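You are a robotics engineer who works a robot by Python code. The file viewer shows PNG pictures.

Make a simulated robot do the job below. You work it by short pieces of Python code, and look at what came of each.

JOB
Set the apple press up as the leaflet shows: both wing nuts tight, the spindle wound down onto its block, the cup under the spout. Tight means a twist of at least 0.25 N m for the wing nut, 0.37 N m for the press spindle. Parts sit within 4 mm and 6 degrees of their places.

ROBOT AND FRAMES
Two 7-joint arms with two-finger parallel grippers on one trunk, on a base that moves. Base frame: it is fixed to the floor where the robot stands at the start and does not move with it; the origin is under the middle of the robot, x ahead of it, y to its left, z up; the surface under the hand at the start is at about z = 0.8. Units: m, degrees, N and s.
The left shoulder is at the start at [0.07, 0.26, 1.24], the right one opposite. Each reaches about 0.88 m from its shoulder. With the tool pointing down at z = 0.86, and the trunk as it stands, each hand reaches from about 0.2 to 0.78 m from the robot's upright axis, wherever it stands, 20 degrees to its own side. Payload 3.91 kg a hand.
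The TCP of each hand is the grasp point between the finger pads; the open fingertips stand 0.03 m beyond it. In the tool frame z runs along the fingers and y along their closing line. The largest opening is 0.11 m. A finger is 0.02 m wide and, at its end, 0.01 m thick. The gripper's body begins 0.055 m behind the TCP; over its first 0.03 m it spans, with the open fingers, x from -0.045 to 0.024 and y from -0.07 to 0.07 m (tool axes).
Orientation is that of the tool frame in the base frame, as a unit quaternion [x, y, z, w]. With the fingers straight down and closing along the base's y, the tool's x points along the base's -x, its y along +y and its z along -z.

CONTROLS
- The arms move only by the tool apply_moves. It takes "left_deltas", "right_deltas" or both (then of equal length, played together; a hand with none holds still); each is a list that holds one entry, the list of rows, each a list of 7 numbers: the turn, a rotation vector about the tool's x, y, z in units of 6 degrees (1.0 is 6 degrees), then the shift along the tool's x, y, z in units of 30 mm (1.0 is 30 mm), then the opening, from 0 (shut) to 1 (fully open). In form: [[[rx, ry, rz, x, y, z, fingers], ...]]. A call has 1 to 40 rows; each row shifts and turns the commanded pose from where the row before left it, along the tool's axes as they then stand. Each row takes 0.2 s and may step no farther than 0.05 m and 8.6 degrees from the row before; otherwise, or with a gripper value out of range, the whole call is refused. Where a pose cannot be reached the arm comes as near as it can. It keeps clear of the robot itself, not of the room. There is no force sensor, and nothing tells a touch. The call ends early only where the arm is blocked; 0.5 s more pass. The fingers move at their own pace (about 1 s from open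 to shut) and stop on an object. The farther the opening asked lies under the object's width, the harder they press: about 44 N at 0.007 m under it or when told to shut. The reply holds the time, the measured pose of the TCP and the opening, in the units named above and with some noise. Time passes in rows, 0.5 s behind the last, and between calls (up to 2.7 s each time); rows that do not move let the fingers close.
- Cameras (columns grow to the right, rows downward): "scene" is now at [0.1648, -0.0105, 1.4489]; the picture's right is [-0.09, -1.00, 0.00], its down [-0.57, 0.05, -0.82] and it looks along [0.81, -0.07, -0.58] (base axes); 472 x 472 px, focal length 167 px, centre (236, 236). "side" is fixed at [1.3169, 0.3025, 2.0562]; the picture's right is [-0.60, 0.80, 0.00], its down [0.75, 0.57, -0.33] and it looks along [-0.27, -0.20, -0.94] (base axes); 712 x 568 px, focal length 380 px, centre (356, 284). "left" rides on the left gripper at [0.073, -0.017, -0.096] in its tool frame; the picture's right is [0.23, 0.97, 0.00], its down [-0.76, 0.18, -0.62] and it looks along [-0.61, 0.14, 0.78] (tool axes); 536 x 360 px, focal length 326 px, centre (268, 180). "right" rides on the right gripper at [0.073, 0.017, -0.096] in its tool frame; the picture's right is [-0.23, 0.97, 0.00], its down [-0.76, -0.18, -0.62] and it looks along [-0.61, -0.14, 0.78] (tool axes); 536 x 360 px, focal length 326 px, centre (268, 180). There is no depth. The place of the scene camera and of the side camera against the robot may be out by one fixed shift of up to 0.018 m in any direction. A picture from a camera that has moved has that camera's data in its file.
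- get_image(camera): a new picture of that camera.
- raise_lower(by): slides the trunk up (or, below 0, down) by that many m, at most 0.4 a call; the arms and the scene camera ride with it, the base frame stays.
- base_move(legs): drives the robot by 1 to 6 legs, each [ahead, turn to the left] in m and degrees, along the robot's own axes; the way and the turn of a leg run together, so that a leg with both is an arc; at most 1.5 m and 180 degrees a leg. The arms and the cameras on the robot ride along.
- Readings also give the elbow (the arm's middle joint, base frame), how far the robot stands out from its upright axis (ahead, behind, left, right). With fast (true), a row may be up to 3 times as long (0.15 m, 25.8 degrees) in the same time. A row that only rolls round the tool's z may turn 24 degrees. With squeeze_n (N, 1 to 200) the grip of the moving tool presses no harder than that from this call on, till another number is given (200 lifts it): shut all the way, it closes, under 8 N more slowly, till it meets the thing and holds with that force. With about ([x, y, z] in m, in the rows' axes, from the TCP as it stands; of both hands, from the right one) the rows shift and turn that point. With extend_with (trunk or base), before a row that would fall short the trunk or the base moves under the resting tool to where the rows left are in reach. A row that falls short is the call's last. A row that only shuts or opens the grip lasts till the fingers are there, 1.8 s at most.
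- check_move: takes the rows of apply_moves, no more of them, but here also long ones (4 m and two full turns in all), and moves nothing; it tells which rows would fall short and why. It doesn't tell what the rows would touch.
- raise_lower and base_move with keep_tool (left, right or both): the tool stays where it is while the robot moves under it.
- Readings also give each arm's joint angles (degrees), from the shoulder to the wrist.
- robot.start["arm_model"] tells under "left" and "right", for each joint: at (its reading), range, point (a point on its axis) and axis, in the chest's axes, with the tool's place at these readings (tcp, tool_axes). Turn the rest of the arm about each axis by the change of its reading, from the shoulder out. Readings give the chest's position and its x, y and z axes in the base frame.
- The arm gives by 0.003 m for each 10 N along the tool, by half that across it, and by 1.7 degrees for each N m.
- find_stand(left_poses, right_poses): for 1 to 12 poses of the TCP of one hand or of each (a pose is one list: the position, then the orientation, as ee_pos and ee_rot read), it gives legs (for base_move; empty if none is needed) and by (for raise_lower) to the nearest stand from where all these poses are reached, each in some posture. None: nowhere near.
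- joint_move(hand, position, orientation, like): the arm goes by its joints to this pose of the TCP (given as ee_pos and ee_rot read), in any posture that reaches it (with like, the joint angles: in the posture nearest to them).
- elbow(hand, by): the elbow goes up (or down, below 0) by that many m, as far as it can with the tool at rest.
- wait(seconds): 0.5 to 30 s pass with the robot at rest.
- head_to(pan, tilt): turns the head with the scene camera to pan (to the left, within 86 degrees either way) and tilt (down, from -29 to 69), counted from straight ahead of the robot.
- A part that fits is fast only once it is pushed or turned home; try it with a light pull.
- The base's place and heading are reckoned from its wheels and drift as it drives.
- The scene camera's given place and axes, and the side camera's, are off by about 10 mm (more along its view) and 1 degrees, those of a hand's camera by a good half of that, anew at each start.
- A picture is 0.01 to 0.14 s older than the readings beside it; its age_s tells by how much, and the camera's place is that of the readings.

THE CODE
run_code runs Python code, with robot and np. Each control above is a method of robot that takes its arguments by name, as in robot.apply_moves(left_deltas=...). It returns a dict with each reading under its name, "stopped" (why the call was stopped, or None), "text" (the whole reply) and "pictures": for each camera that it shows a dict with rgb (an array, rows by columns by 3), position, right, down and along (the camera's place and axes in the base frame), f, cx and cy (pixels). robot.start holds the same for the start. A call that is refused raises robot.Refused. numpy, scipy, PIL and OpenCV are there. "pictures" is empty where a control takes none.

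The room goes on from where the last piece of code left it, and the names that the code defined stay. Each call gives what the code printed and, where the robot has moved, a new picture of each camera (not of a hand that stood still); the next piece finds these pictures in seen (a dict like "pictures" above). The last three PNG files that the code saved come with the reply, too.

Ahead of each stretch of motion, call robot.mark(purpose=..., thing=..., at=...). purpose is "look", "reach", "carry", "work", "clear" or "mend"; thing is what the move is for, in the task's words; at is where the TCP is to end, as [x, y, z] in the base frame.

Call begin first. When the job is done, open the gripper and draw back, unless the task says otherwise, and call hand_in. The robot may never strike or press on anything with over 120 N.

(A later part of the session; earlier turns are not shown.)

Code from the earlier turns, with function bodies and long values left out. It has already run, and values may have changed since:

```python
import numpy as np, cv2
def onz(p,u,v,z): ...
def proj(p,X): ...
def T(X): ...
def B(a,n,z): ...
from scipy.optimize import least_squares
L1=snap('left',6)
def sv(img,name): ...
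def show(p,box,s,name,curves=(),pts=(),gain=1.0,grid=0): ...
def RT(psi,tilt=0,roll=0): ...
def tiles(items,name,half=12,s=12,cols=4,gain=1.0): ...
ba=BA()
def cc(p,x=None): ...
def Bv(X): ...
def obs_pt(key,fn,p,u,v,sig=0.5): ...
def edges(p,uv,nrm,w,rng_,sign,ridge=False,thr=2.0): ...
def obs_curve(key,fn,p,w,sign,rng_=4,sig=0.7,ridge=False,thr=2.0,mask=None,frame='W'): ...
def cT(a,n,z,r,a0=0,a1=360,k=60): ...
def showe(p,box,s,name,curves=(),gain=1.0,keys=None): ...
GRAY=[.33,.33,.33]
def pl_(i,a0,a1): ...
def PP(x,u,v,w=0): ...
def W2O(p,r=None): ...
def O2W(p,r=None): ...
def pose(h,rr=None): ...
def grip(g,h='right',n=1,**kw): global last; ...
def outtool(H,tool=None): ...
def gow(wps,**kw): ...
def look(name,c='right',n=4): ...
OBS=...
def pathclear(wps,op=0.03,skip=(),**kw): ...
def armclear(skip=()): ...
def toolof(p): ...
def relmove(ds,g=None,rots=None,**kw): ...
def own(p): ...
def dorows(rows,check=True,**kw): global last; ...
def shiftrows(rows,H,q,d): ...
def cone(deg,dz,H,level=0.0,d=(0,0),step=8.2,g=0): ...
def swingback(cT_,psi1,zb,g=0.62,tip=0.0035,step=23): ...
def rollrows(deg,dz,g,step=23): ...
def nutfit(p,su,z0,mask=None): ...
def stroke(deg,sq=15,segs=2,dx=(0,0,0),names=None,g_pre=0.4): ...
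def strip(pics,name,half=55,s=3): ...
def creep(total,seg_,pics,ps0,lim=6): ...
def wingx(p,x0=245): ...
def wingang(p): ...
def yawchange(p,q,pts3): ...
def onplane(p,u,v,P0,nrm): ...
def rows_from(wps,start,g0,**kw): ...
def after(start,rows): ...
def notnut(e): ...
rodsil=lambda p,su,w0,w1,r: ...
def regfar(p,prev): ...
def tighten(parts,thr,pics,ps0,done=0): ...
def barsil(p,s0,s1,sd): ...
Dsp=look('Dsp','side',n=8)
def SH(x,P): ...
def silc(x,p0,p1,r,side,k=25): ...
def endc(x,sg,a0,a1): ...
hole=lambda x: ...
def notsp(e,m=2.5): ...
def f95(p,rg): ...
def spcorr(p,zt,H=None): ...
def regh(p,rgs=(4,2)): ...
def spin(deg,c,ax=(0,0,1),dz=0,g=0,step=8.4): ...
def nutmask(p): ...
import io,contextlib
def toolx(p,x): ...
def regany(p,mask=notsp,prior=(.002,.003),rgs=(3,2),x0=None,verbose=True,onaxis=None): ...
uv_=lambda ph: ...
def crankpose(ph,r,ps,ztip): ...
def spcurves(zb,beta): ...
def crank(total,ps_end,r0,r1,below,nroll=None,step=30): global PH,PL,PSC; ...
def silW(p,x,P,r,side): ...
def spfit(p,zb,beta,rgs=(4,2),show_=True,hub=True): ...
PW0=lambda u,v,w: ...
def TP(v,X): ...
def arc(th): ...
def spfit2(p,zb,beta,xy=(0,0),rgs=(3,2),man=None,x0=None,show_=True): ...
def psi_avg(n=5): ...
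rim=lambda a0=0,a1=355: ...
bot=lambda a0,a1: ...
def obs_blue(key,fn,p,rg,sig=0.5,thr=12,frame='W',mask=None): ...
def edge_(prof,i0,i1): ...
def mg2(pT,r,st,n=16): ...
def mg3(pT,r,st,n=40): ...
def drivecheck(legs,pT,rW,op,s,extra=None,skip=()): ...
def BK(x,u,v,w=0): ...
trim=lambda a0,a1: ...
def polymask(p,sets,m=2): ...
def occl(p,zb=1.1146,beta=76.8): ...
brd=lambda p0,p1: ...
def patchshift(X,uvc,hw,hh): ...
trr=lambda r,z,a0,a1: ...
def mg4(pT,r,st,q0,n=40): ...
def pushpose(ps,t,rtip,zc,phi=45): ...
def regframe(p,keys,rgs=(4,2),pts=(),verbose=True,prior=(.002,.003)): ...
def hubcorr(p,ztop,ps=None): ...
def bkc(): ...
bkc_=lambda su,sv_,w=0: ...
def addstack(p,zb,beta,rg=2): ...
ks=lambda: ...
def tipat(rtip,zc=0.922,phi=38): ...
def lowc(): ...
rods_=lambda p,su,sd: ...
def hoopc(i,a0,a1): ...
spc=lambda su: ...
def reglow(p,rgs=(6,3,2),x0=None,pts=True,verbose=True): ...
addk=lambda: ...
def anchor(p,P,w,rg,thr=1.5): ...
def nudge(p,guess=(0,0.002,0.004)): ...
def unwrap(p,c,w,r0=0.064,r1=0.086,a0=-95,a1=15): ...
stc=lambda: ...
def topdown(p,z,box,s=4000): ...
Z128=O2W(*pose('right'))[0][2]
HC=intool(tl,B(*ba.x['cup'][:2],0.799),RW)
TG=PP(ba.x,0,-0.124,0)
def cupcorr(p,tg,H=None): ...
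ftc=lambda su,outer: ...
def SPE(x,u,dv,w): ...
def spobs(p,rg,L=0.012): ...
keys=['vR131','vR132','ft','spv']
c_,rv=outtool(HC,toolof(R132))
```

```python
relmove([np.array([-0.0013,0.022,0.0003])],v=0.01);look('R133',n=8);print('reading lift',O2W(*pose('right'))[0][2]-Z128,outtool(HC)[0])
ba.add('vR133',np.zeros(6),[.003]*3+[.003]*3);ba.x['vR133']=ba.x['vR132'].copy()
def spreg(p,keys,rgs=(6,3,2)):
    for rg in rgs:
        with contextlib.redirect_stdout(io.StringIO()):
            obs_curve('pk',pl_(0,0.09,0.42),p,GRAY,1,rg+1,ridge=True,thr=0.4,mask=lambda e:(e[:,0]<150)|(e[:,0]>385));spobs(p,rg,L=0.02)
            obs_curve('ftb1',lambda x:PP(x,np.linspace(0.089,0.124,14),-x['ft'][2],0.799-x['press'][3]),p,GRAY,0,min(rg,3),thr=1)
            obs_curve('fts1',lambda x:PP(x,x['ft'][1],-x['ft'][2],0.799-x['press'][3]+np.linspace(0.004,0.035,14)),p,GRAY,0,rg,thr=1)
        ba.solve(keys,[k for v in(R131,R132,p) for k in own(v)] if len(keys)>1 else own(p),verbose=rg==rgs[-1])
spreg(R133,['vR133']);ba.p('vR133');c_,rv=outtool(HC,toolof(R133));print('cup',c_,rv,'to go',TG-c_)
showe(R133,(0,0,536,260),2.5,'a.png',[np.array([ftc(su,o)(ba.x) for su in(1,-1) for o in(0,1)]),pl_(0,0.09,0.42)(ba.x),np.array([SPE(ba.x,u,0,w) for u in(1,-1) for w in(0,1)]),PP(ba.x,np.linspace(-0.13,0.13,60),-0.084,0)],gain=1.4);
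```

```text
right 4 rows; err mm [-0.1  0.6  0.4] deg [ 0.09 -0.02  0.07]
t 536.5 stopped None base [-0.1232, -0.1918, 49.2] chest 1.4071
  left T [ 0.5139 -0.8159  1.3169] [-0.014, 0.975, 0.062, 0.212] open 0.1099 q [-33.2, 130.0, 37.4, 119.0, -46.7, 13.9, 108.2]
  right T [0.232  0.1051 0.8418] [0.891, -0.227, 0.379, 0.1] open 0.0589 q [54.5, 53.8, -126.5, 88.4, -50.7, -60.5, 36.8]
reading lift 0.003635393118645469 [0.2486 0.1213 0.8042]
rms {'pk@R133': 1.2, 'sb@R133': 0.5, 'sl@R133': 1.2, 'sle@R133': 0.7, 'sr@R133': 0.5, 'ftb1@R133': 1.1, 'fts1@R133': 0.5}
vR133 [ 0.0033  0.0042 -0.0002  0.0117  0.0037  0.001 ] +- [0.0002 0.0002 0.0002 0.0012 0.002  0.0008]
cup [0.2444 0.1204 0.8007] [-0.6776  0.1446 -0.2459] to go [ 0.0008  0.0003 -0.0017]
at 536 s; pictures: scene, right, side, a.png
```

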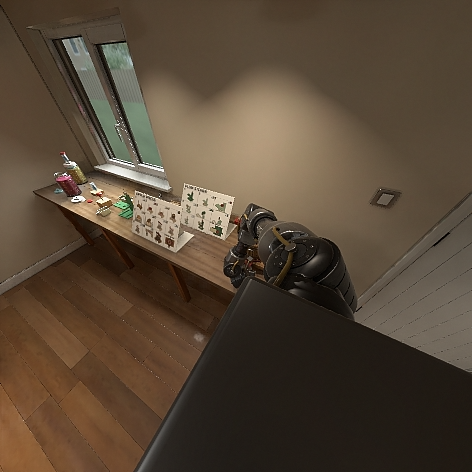

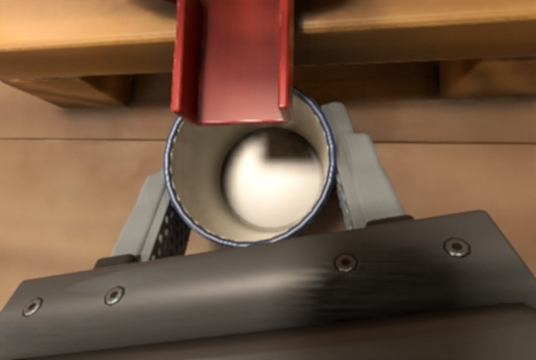

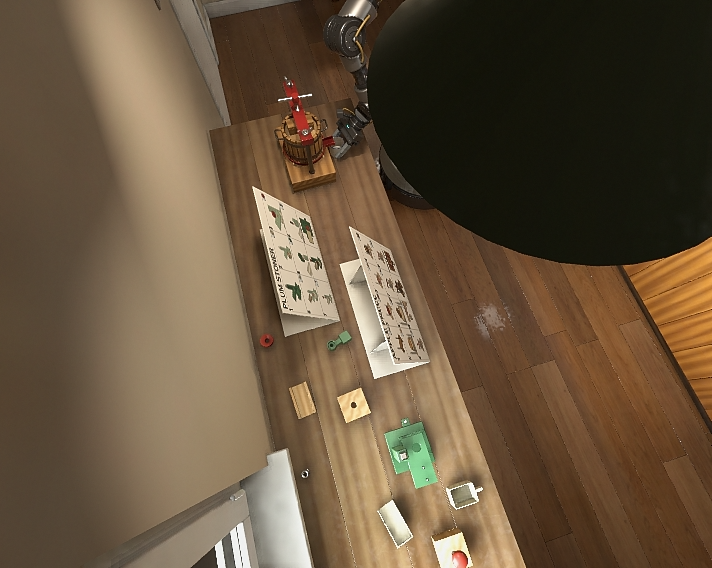

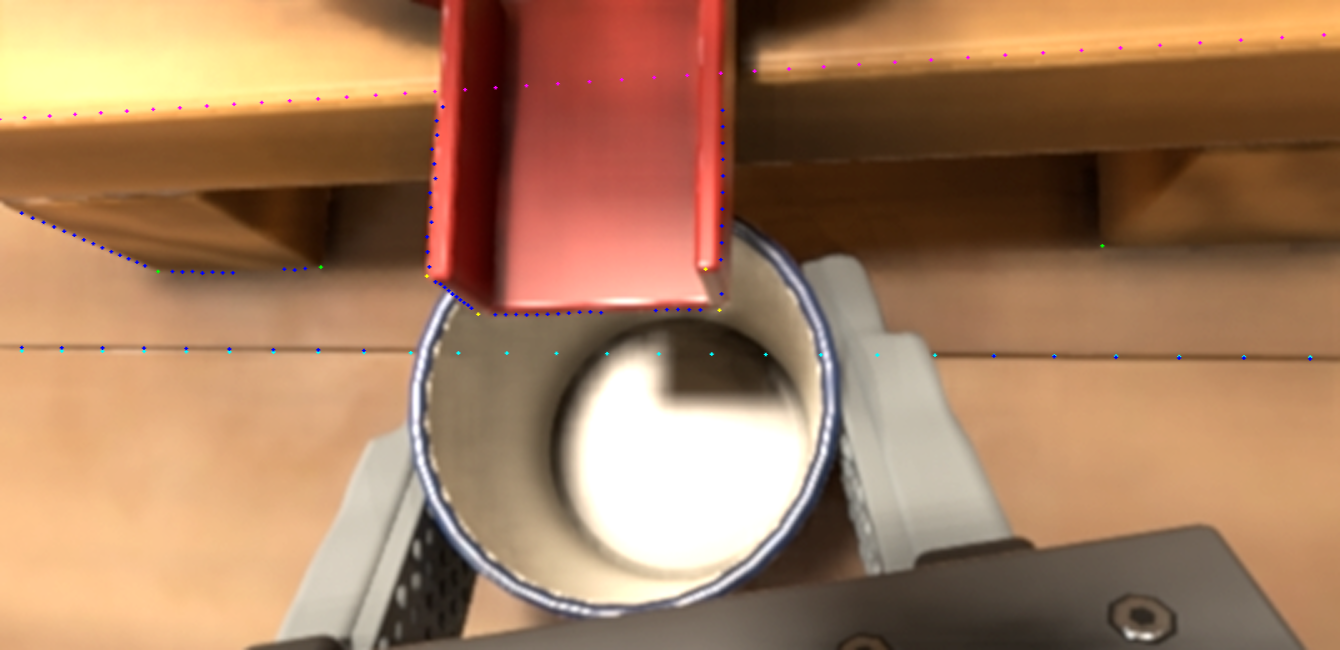

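```python
relmove([np.array([0.0003,0.0003,-0.0042])],v=0.002);look('R134',n=8);print('reading lift',O2W(*pose('right'))[0][2]-Z128)
ba.add('vR134',np.zeros(6),[.003]*3+[.003]*3);ba.x['vR134']=ba.x['vR133'].copy();spreg(R134,['vR134'],rgs=(5,3,2));c_,rv=outtool(HC,toolof(R134));print('cup',c_,rv,'to go',TG-c_)
sv(np.hstack([show(p_,(140,0,380,260),2.7,None,gain=1.2) for p_ in(R133,R134)]),'a.png')
```

```text
right 4 rows; err mm [-0.2 -1.3  1.1] deg [-0.03 -0.07 -0.01]
t 537.5 stopped None base [-0.1232, -0.1918, 49.2] chest 1.4094
  left T [ 0.5148 -0.8164  1.3168] [-0.014, 0.975, 0.061, 0.212] open 0.1099 q [-33.5, 129.9, 37.3, 119.1, -46.6, 13.6, 108.1]
  right T [0.2311 0.105  0.8386] [0.891, -0.227, 0.38, 0.099] open 0.0589 q [51.7, 54.7, -122.7, 87.2, -48.7, -61.3, 32.8]
reading lift 0.0004903894489372007
rms {'pk@R134': 1.0, 'sb@R134': 0.5, 'sle@R134': 0.8, 'sr@R134': 0.7, 'ftb1@R134': 1.2, 'fts1@R134': 0.5, 'sl@R134': 0.8}
cup [0.2441 0.1207 0.7973] [-0.6782  0.2027 -0.1882] to go [ 0.0011 -0.      0.0017]
at 538 s; pictures: scene, right, side, a.png
```

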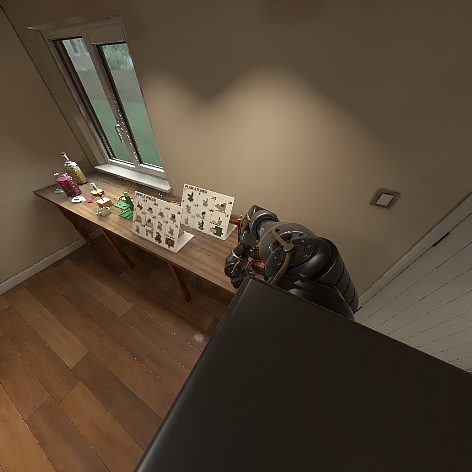

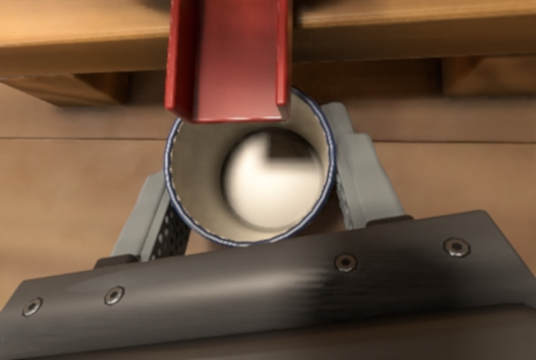

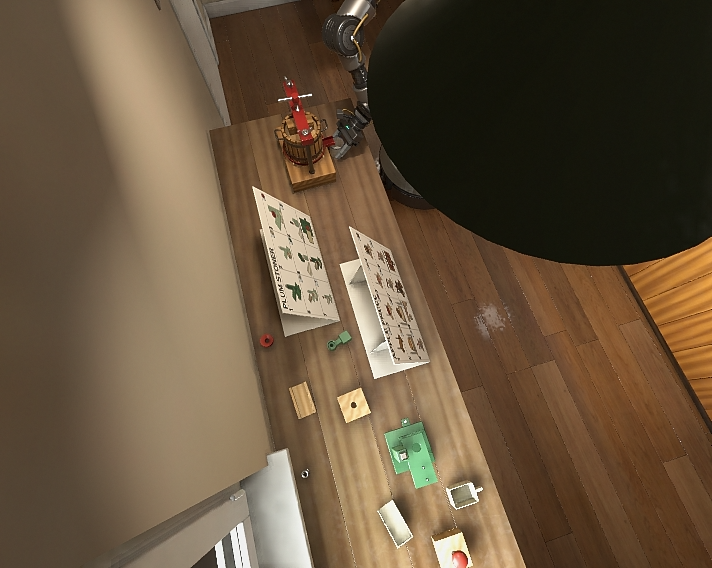

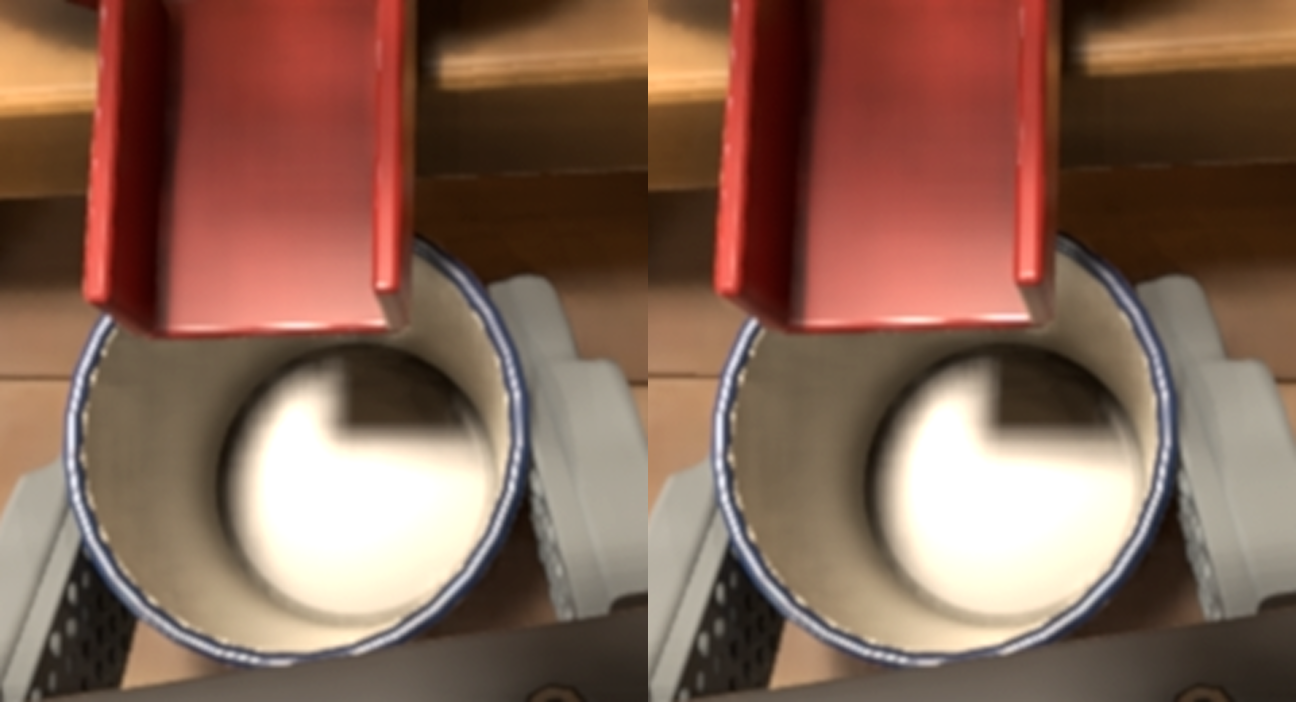

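```python
robot.mark(purpose='clear',thing='cup',at=[float(v) for v in W2O(B(0.26,0.0,0.98),RT(101,25))[0]])
grip(0.78);look('R135',n=8)
ba.add('vR135',np.zeros(6),[.003]*3+[.003]*3);ba.x['vR135']=ba.x['vR134'].copy();spreg(R135,['vR135'],rgs=(4,3,2))
CUPD=ba.x['cup'].copy();ba.add('cupf',[TG[0],TG[1],0.8568],[.005,.005,.003])
rimf=lambda x:cT(x['cupf'][0],x['cupf'][1],x['cupf'][2],CUPD[2]-0.001,0,355,60)
for rg in(8,5): obs_blue('rimf',rimf,R135,rg,thr=8);ba.solve(['cupf'],['rimf@R135'],verbose=rg==5)
ba.p('cupf');print('offset mm',(ba.x['cupf'][:2]-TG[:2])*1e3)
showe(R135,(0,0,536,260),2.5,'a.png',[rimf(ba.x),np.array([SPE(ba.x,u,0,w) for u in(1,-1) for w in(0,1)])],gain=1.3);
```

```text
opening 0.0856 stopped None T [0.2472 0.117  0.837 ]
rms {'pk@R135': 1.5, 'sb@R135': 0.4, 'sl@R135': 1.0, 'sle@R135': 0.7, 'sr@R135': 0.5, 'ftb1@R135': 1.3, 'fts1@R135': 0.5}
rms {'rimf@R135': 0.9}
cupf [0.2434 0.1193 0.8563] +- [0.0001 0.0001 0.0003]
offset mm [-1.7594 -1.3599]
at 538 s; pictures: scene, right, side, a.png
```

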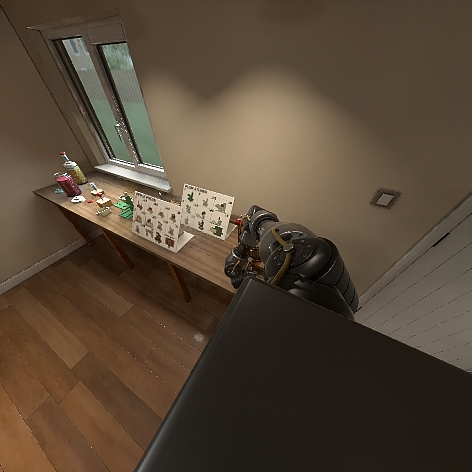

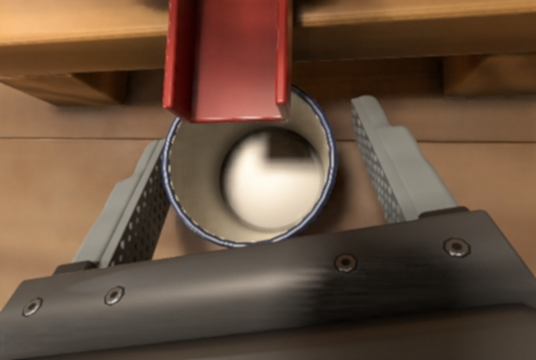

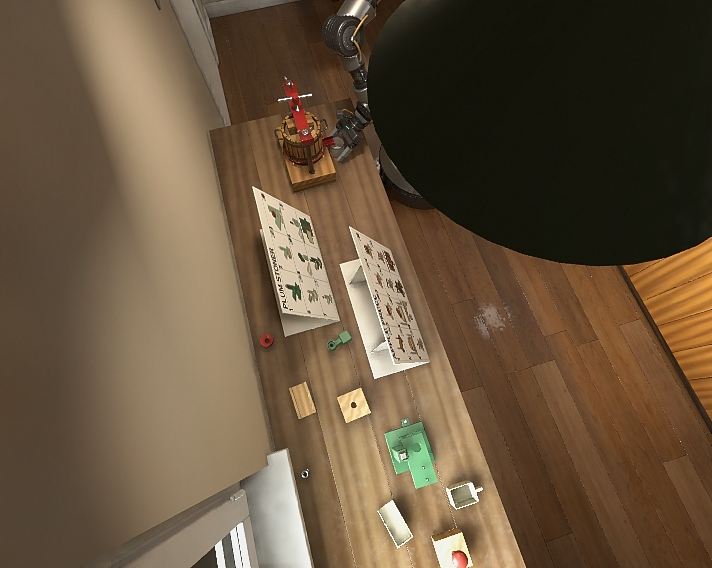

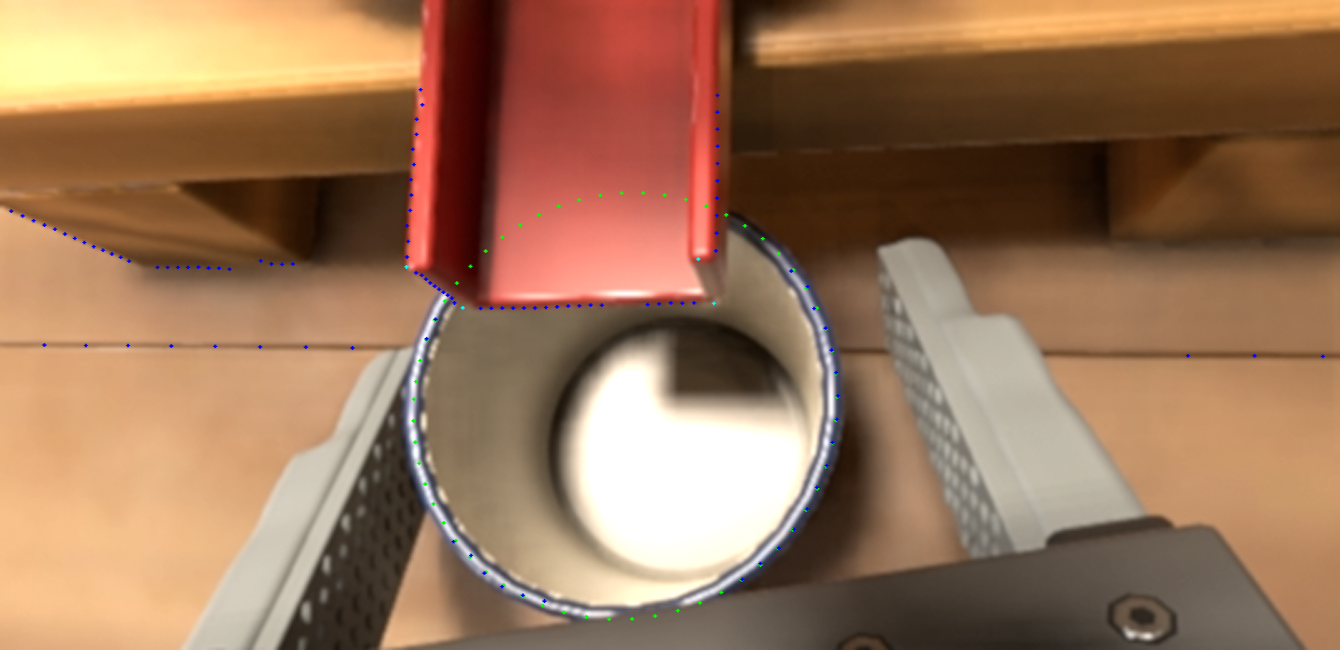

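```python
sv(show(R125,(0,85,190,195),7,None,gain=1.2),'a.png')
sv(show(R135,(150,0,330,140),7,None,gain=1.8),'b.png')
```

```text
at 538 s; pictures: a.png, b.png
```

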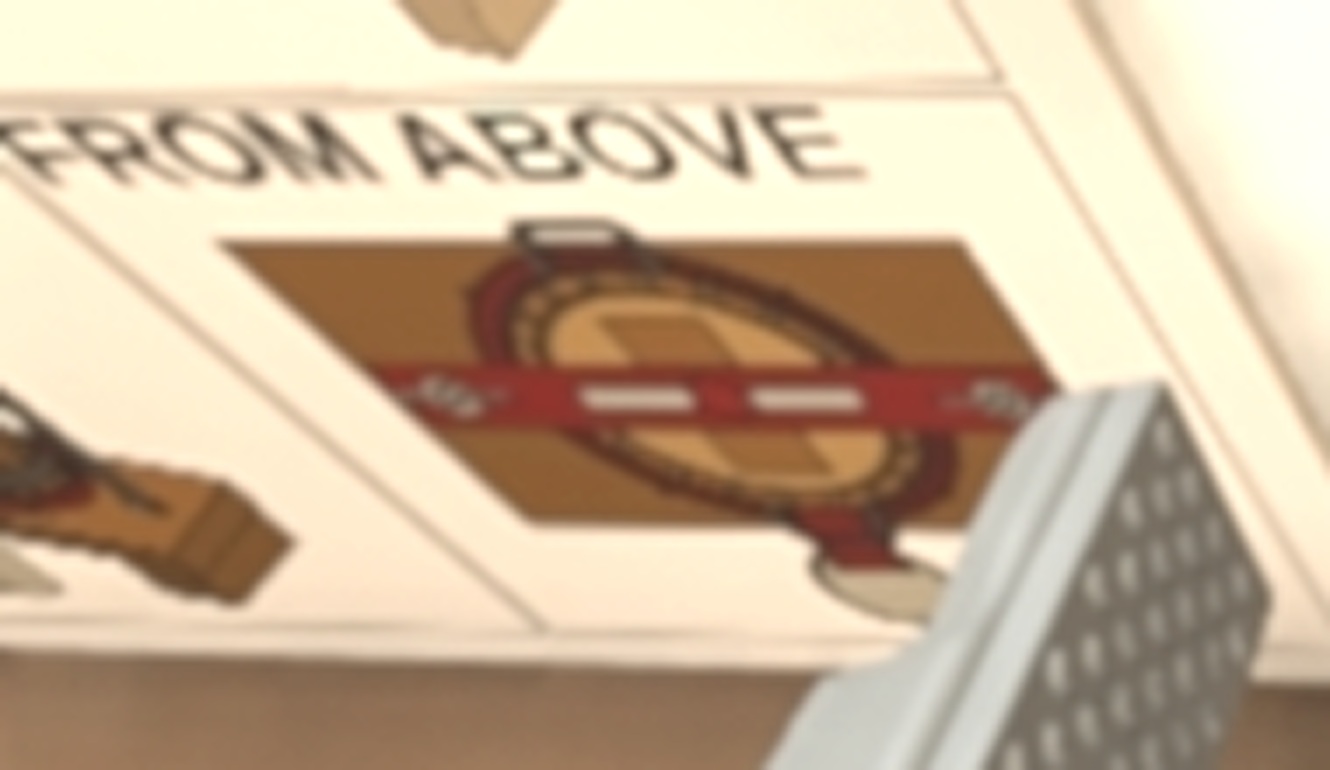

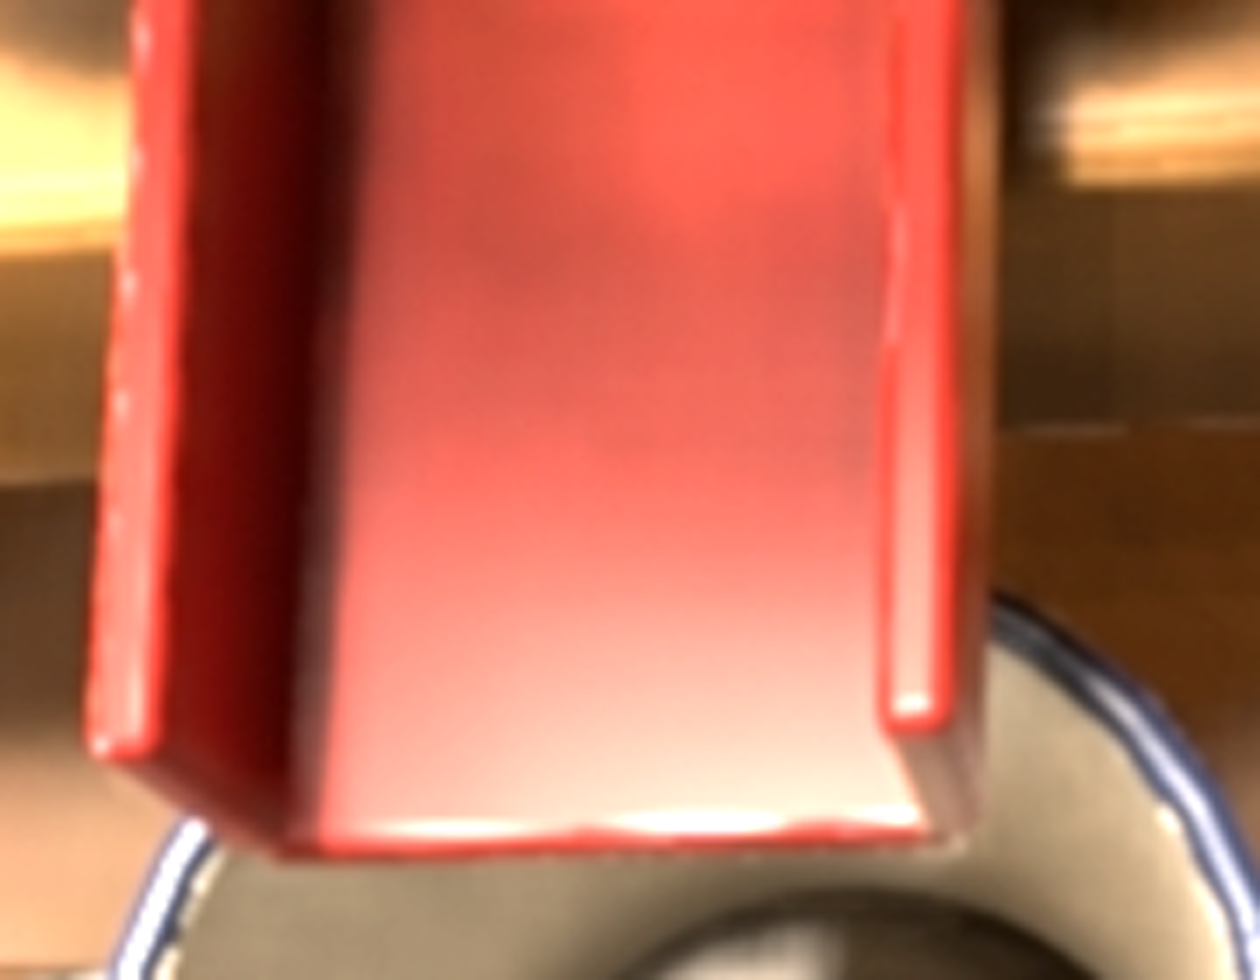

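```python
def panel(p,src,dst,name):
    Hm=cv2.findHomography(np.float32(src),np.float32(dst))[0];hv=(Hm/Hm[2,2]).ravel()[:8]
    pj=lambda h,P:(lambda q:q[:,:2]/q[:,2:])(np.c_[P,np.ones(len(P))]@np.r_[h,1].reshape(3,3).T)
    L=lambda a,b,k=14:np.linspace(a,b,k);circ=lambda c,r,a0,a1:c+r*np.c_[np.cos(np.radians(np.linspace(a0,a1,22))),np.sin(np.radians(np.linspace(a0,a1,22)))]
    v=np.r_[hv,0.001,0,0.124]   # outline overhang, cup x, cup y (y toward the front)
    cur=lambda v:[(L((-.12,-.084-v[8]),(-.04,-.084-v[8])),GRAY,0),(L((.04,-.084-v[8]),(.12,-.084-v[8])),GRAY,0),(L((-.12,.084+v[8]),(-.04,.084+v[8])),GRAY,0),(L((.035,.084+v[8]),(.05 if name=='R125' else .12,.084+v[8]),6 if name=='R125' else 14),GRAY,0),
        (L((-.1339-v[8],-.075),(-.1339-v[8],.075),24),GRAY,0),(L((.1339+v[8],-.075),(.1339+v[8],-.02 if name=='R125' else .075)),GRAY,0),
        (L((-.125,-.019),(-.085,-.019),8),[1,-2.2,0],0),(L((-.125,.019),(-.085,.019),8),[1,-2.2,0],0),(L((.085,-.019),(.125,-.019),8),[1,-2.2,0],0),
        (circ(v[9:11],0.030+v[8],95 if name=='R125' else -15,195),GRAY,0)]
    for rg in(2,1.5,1.2):
        ob=[]
        for P,w,_ in cur(v):
            uv=pj(v[:8],P);tg=np.gradient(uv,axis=0);tg/=np.linalg.norm(tg,axis=1,keepdims=True);nr=np.stack([-tg[:,1],tg[:,0]],1);e,ok=edges(p,uv,nr,w,rg,0,False,2);ob.append((e,nr,ok))
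        f=lambda v:np.concatenate([np.sum((pj(v[:8],c[0])-e)*nr,1)[ok]/0.2 for c,(e,nr,ok) in zip(cur(v),ob)]+[[(v[8]-0.001)/0.0007,v[9]/0.0005],(pj(v[:8],np.zeros((1,2)))[0]-dst[-1])/0.3])
        s=least_squares(f,v,x_scale=np.r_[np.abs(hv)*0+[100,100,1,100,100,1,1,1],.001,.001,.001],loss='soft_l1');v=s.x
    sd=np.sqrt(np.diag(np.linalg.inv(s.jac.T@s.jac)));print(name,'outline, cup x, y',v[8:].round(4),'+-',sd[8:].round(4),'rms',s.fun.std().round(2))
    U,V=np.meshgrid(np.arange(-0.15,0.15,0.0005),np.arange(-0.11,0.17,0.0005));m=pj(v[:8],np.c_[U.ravel(),V.ravel()]).reshape(*U.shape,2).astype(np.float32)-0.5;im=cv2.remap(p['rgb'],m[...,0],m[...,1],cv2.INTER_CUBIC)
    for P in[circ(v[9:11],0.031,0,350),L((-.0158,.1172),(.0158,.1172),6),circ(np.zeros(2),0.0814,0,350)]:
        for q in P: cv2.circle(im,(int((q[0]+.15)*2000),int((q[1]+.11)*2000)),1,(0,255,0),-1)
    return im
src=[(-.135,-.085),(.135,-.085),(-.135,.085),(0,0.116),(0,0)]
a_=panel(R125,src,np.array([(215,240),(963,240),(530,522),(862,567),(722,398)])/7+[0,85],'R125')
inv=lambda x,y:proj(cc(L1),Bv(np.array([0.714,0.055,0.80])+(-0.02+1.04*x/1399)*np.array([0.425,0,0])+(1.02-1.04*y/1019)*np.array([0,0.160,0.267])))
b_=panel(L1,[(-.135,-.085),(.135,-.085),(-.135,.085),(.135,.085),(0,0)],np.array([inv(311.5,734.4),inv(73.2,734.4),inv(311.5,881.9),inv(73.2,881.9),inv(192.4,808.2)]),'L1')
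sv(np.hstack([a_,b_]),'a.png')
```

```text
R125 outline, cup x, y [ 0.0003 -0.0022  0.1251] +- [0.0008 0.0009 0.0012] rms 0.68
L1 outline, cup x, y [0.0014 0.     0.1237] +- [0.0004 0.0004 0.0007] rms 0.86
at 538 s; pictures: a.png
```

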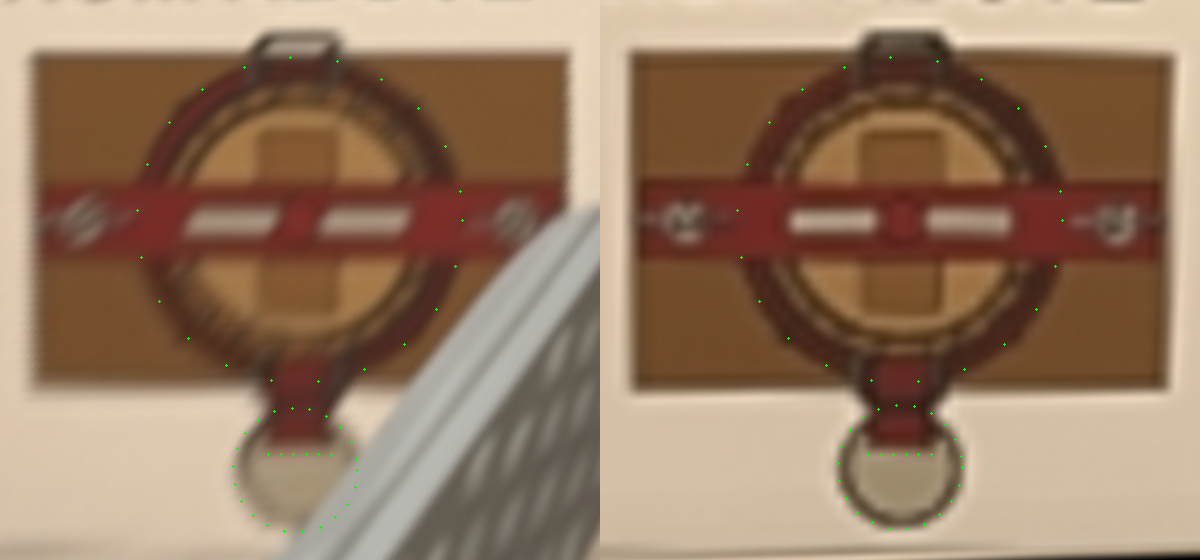

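```python
VS=(R132,R133,R134,R135)
for p in VS:
    for k in own(p): ba.obs.pop(k)
    v0=ba.x['v'+p['name']].copy();ba.add('v'+p['name'],np.zeros(6),[.005]*3+[.003]*3);ba.x['v'+p['name']]=np.r_[v0[:3],0,0,0] if p is R132 else v0
ba.add('spv',[0.0158,0.1169,0.0127,0.0,0.0],[.0005,.003,.002,.001,.001]);ba.x['spv']=np.array([0.0156,0.1165,0.0146,0.002,-0.0008])
ba.add('bth',[0.028,-0.0008],[0.01,0.0007]);ba.add('cupf',[TG[0],TG[1],0.8568],[.005,.005,.0004]);ba.x['cupf']=np.array([0.2434,0.1193,0.8565])
FP={'R132':((68,72.2),(132.5,70),(445,55.5)),'R133':((62,108),(129,106.5),(441,98)),'R135':((56,106.6),(125,104.5),(444.5,95.5))}
for p in VS:
    for i,(f,q) in enumerate(zip((ftc(1,1),ftc(1,0),ftc(-1,0)),FP.get(p['name'],()))): obs_pt(f'ft{i}',f,p,*q,1.0)
# height of the hand over the table from the readings, tied to the last view
def zt_(p,x): return toolx(p,x)[0][2]
for p in VS[:-1]: ba.obs['dz@'+p['name']]=lambda x,p=p:np.array([((zt_(p,x)-zt_(R135,x))-(p['tool'][0][2]-R135['tool'][0][2]))/0.0007])
obs_blue('rimf',rimf,R135,5,thr=8)
keys=['v'+p['name'] for p in VS]+['ft','spv','bth','cupf'];allk=lambda:[k for p in VS for k in own(p)]
ba.solve(keys,allk(),verbose=False)
e_=[T(onz(cc(R135),u,v,z)) for u,v in((20,77),(480,54)) for z in(0.84,)];
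bb=lambda u0,u1:(lambda x:PP(x,np.linspace(u0,u1,20),-0.084,-x['bth'][0]));bt=lambda u0,u1:(lambda x:PP(x,np.linspace(u0,u1,20),-0.084,x['bth'][1]))
obs_pt('bb0',lambda x:bb(0.085,0.09)(x)[0],R135,72,74,3)
ba.solve(['bth'],['bb0@R135'],verbose=False);ba.obs.pop('bb0@R135')
for rg in(5,3,2):
  with contextlib.redirect_stdout(io.StringIO()):
    for p in VS:
        obs_curve('sb',lambda x:SPE(x,np.linspace(-0.85,0.85,20),0,0),p,[1,-1.5,0],0,rg)
        obs_curve('sl',lambda x:SPE(x,1,np.linspace(0.001,0.012,12),1),p,[1,-1.5,0],0,rg);obs_curve('sr',lambda x:SPE(x,-1,np.linspace(0.001,0.012,12),1),p,[1,-1.5,0],-1,rg) if 0 else None
        obs_curve('bbl',bb(0.035,0.08),p,GRAY,0,rg,thr=0.7);obs_curve('bbr',bb(-0.075,-0.025),p,GRAY,0,rg,thr=0.7)
        if p is not R132: obs_curve('btl',bt(0.028,0.075),p,GRAY,0,rg);obs_curve('btr',bt(-0.06,-0.025),p,GRAY,0,rg)
    for nm,q in(('R132',((180.5,38.5),(295.5,31))),('R135',((162,108.5),(286,104.5)))):
        p=globals()[nm];obs_pt('spl',lambda x:SPE(x,1,0,1),p,*q[0],1);obs_pt('spr',lambda x:SPE(x,-1,0,1),p,*q[1],1)
    obs_pt('sprb',lambda x:SPE(x,-1,0,0),R135,290,121.5,1.5)
  ba.solve(keys,allk(),verbose=rg==2)
ba.p(*keys);print('cup offset mm',(ba.x['cupf'][:2]-TG[:2])*1e3)
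showe(R135,(0,0,536,260),2.5,'a.png',[rimf(ba.x),np.array([SPE(ba.x,u,0,w) for u in(1,-1) for w in(0,1)]),bb(-0.13,0.13)(ba.x),bt(-0.13,0.13)(ba.x),np.array([ftc(su,o)(ba.x) for su in(1,-1) for o in(0,1)])],gain=1.3);
```

```text
rms {'ft0@R132': 0.1, 'ft1@R132': 1.4, 'ft2@R132': 0.7, 'dz@R132': 0.6, 'sb@R132': 1.1, 'sl@R132': 1.1, 'bbl@R132': 1.2, 'bbr@R132': 1.2, 'spl@R132': 0.7, 'spr@R132': 0.4, 'ft0@R133': 0.4, 'ft1@R133': 0.1, 'ft2@R133': 1.6, 'dz@R133': 1.8, 'sb@R133': 1.5, 'sl@R133': 1.2, 'bbl@R133': 1.5, 'bbr@R133': 2.1, 'btl@R133': 0.2, 'btr@R133': 0.2, 'dz@R134': 0.4, 'sb@R134': 1.5, 'sl@R134': 1.2, 'bbl@R134': 2.6, 'btl@R134': 0.2, 'bbr@R134': 1.6, 'btr@R134': 0.2, 'ft0@R135': 0.3, 'ft1@R135': 0.4, 'ft2@R135': 0.5, 'rimf@R135': 1.0, 'sb@R135': 1.4, 'sl@R135': 0.7, 'bbl@R135': 1.7, 'btl@R135': 0.1, 'btr@R135': 0.3, 'spl@R135': 3.8, 'spr@R135': 4.7, 'sprb@R135': 5.2}
vR132 [ 0.0035  0.0016 -0.0002  0.0005  0.0002  0.002 ] +- [0.0005 0.0006 0.0007 0.0025 0.0022 0.0018]
vR133 [ 0.0029  0.0008  0.0003 -0.0033  0.0018  0.0022] +- [0.0005 0.0005 0.0007 0.0025 0.0021 0.0012]
vR134 [-0.0019  0.0017  0.0022  0.0004  0.0001  0.002 ] +- [0.0004 0.0006 0.0007 0.0027 0.0027 0.0015]
vR135 [ 0.0042  0.0015  0.0012  0.0047  0.0015 -0.0012] +- [0.0004 0.0005 0.0005 0.0024 0.0021 0.0013]
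ft [0.085  0.1292 0.0823] +- [0.0004 0.0006 0.0005]
spv [ 0.0158  0.1184  0.0193  0.0007 -0.002 ] +- [0.0002 0.0004 0.0004 0.0008 0.0004]
bth [ 0.0306 -0.0008] +- [0.0008 0.0006]
cupf [0.2437 0.1202 0.8568] +- [0.0003 0.0005 0.0004]
cup offset mm [-1.4479 -0.5048]
at 538 s; pictures: a.png
```

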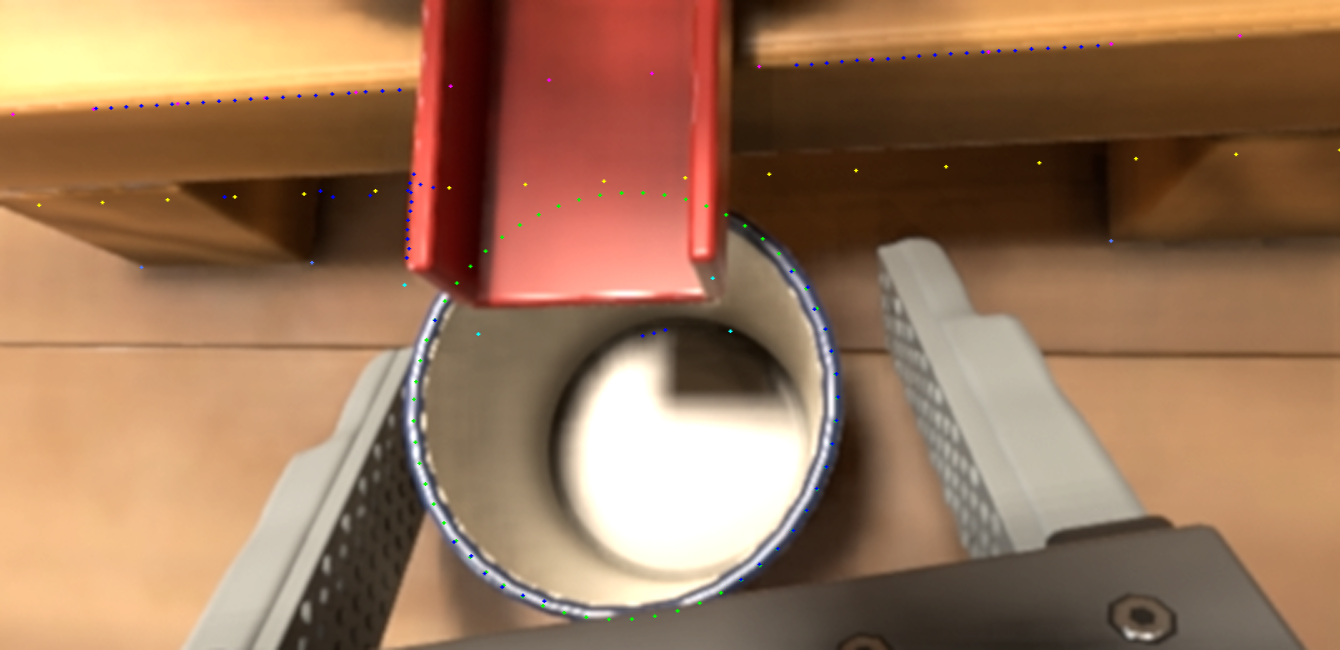

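```python
for k in allk():
    if k.startswith(('sb@','sl@','bb')) or k.endswith('@R134'): ba.obs.pop(k)
obs_pt('splb',lambda x:SPE(x,1,0,0),R135,188,123,1.5);obs_pt('splb',lambda x:SPE(x,1,0,0),R132,201,61.7,1.5);obs_pt('sprb',lambda x:SPE(x,-1,0,0),R132,298,56.3,1.5)
ba.solve([k for k in keys if k!='vR134'],allk());ba.p(*keys);print('cup offset mm',(ba.x['cupf'][:2]-TG[:2])*1e3,'cup centre beyond the spout end',PP(ba.x,0,-ba.x['spv'][1],0)[1]-ba.x['cupf'][1])
showe(R135,(0,0,536,260),2.5,'a.png',[rimf(ba.x),np.array([SPE(ba.x,u,0,w) for u in(1,-1) for w in(0,1)]),bt(-0.13,0.13)(ba.x),np.array([ftc(su,o)(ba.x) for su in(1,-1) for o in(0,1)])],gain=1.3);
```

```text
rms {'ft0@R132': 0.4, 'ft1@R132': 1.1, 'ft2@R132': 0.3, 'dz@R132': 0.3, 'spl@R132': 0.5, 'spr@R132': 0.2, 'splb@R132': 0.7, 'sprb@R132': 0.6, 'ft0@R133': 0.2, 'ft1@R133': 0.3, 'ft2@R133': 0.1, 'dz@R133': 0.2, 'btl@R133': 0.1, 'btr@R133': 0.2, 'ft0@R135': 0.2, 'ft1@R135': 0.5, 'ft2@R135': 0.4, 'rimf@R135': 1.0, 'btl@R135': 0.1, 'btr@R135': 0.2, 'spl@R135': 1.2, 'spr@R135': 0.6, 'sprb@R135': 0.4, 'splb@R135': 1.0}
vR132 [ 0.0035  0.0008 -0.0003 -0.0013  0.0006  0.001 ] +- [0.0006 0.0007 0.0007 0.0026 0.0024 0.0022]
vR133 [ 0.0038  0.0018 -0.0011  0.0005  0.0003  0.0005] +- [0.0007 0.0006 0.0007 0.0027 0.0027 0.0014]
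vR134 [-0.0019  0.0017  0.0022  0.0004  0.0001  0.002 ] +- [0.0004 0.0006 0.0007 0.0027 0.0027 0.0015]
vR135 [ 0.0042  0.001   0.0013  0.0007  0.0011 -0.0007] +- [0.0005 0.0006 0.0005 0.0026 0.0022 0.0013]
ft [0.0852 0.1294 0.0822] +- [0.0004 0.0006 0.0005]
spv [ 0.0166  0.115   0.0149  0.0004 -0.0007] +- [0.0002 0.0006 0.0005 0.0009 0.0004]
bth [ 0.028  -0.0008] +- [0.01   0.0007]
cupf [0.2438 0.1203 0.8568] +- [0.0004 0.0005 0.0004]
cup offset mm [-1.3725 -0.3764] cup centre beyond the spout end 0.009425524844176164
at 538 s; pictures: a.png
```

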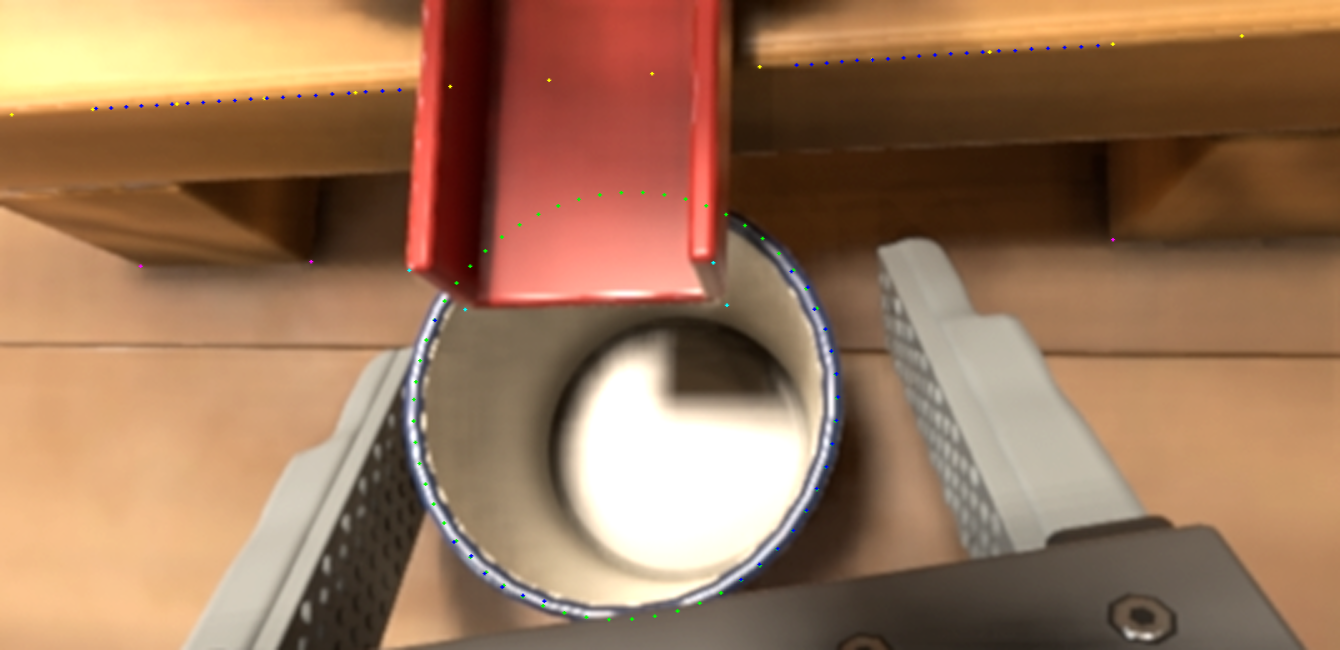

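```python
OBS['cup']=np.vstack([cT(*ba.x['cupf'][:2],z,0.031,k=16) for z in(0.81,0.835,0.858)])
p,r=O2W(*pose('right'));zc=r.apply([0,0,1]);w1=T(p-0.07*zc)
wp=[(tuple(w1),r,0.78,0.025),((0.275,0.035,1.01),RT(101,38),0.9)]
print(pathclear(wp,rnd=0.02));gow(wp,v=0.035,rnd=0.02);armclear()
look('R136',n=8);D136=look('D136','side',n=12)
box=(268,70,365,200);sv(np.hstack([show(Dsp,box,7,None,gain=1.35),show(D136,box,7,None,gain=1.35)]),'b.png')
showe(R136,(0,0,536,260),2.5,'a.png',lowc()+[rimf(ba.x)],gain=1.3);
```

```text
[(0.007, 'cup'), (0.019, 'board'), (0.022, 'table'), (0.03, 'handle')]
right 9 rows; err mm [ 0.3  1.1 -0.2] deg [-0.2  -0.06  0.15]
t 541.0 stopped None base [-0.1232, -0.1918, 49.2] chest 1.4034
  left T [ 0.5153 -0.8165  1.3179] [-0.014, 0.975, 0.061, 0.212] open 0.1099 q [-32.9, 130.1, 37.4, 118.8, -46.9, 14.3, 108.2]
  right T [0.2662 0.0238 1.0093] [0.916, -0.232, 0.317, 0.081] open 0.0985 q [89.8, 49.0, -143.9, 125.1, -84.7, -45.1, 77.8]
elbow [0.2776 0.0467 1.3776] wrist [ 0.2537 -0.08    1.1596] arm [(0.208, 'spindle'), (0.247, 'handle')] hand [(0.084, 'handle'), (0.107, 'basket'), (0.124, 'spout')]
at 541 s; pictures: scene, right, side, b.png, a.png
```

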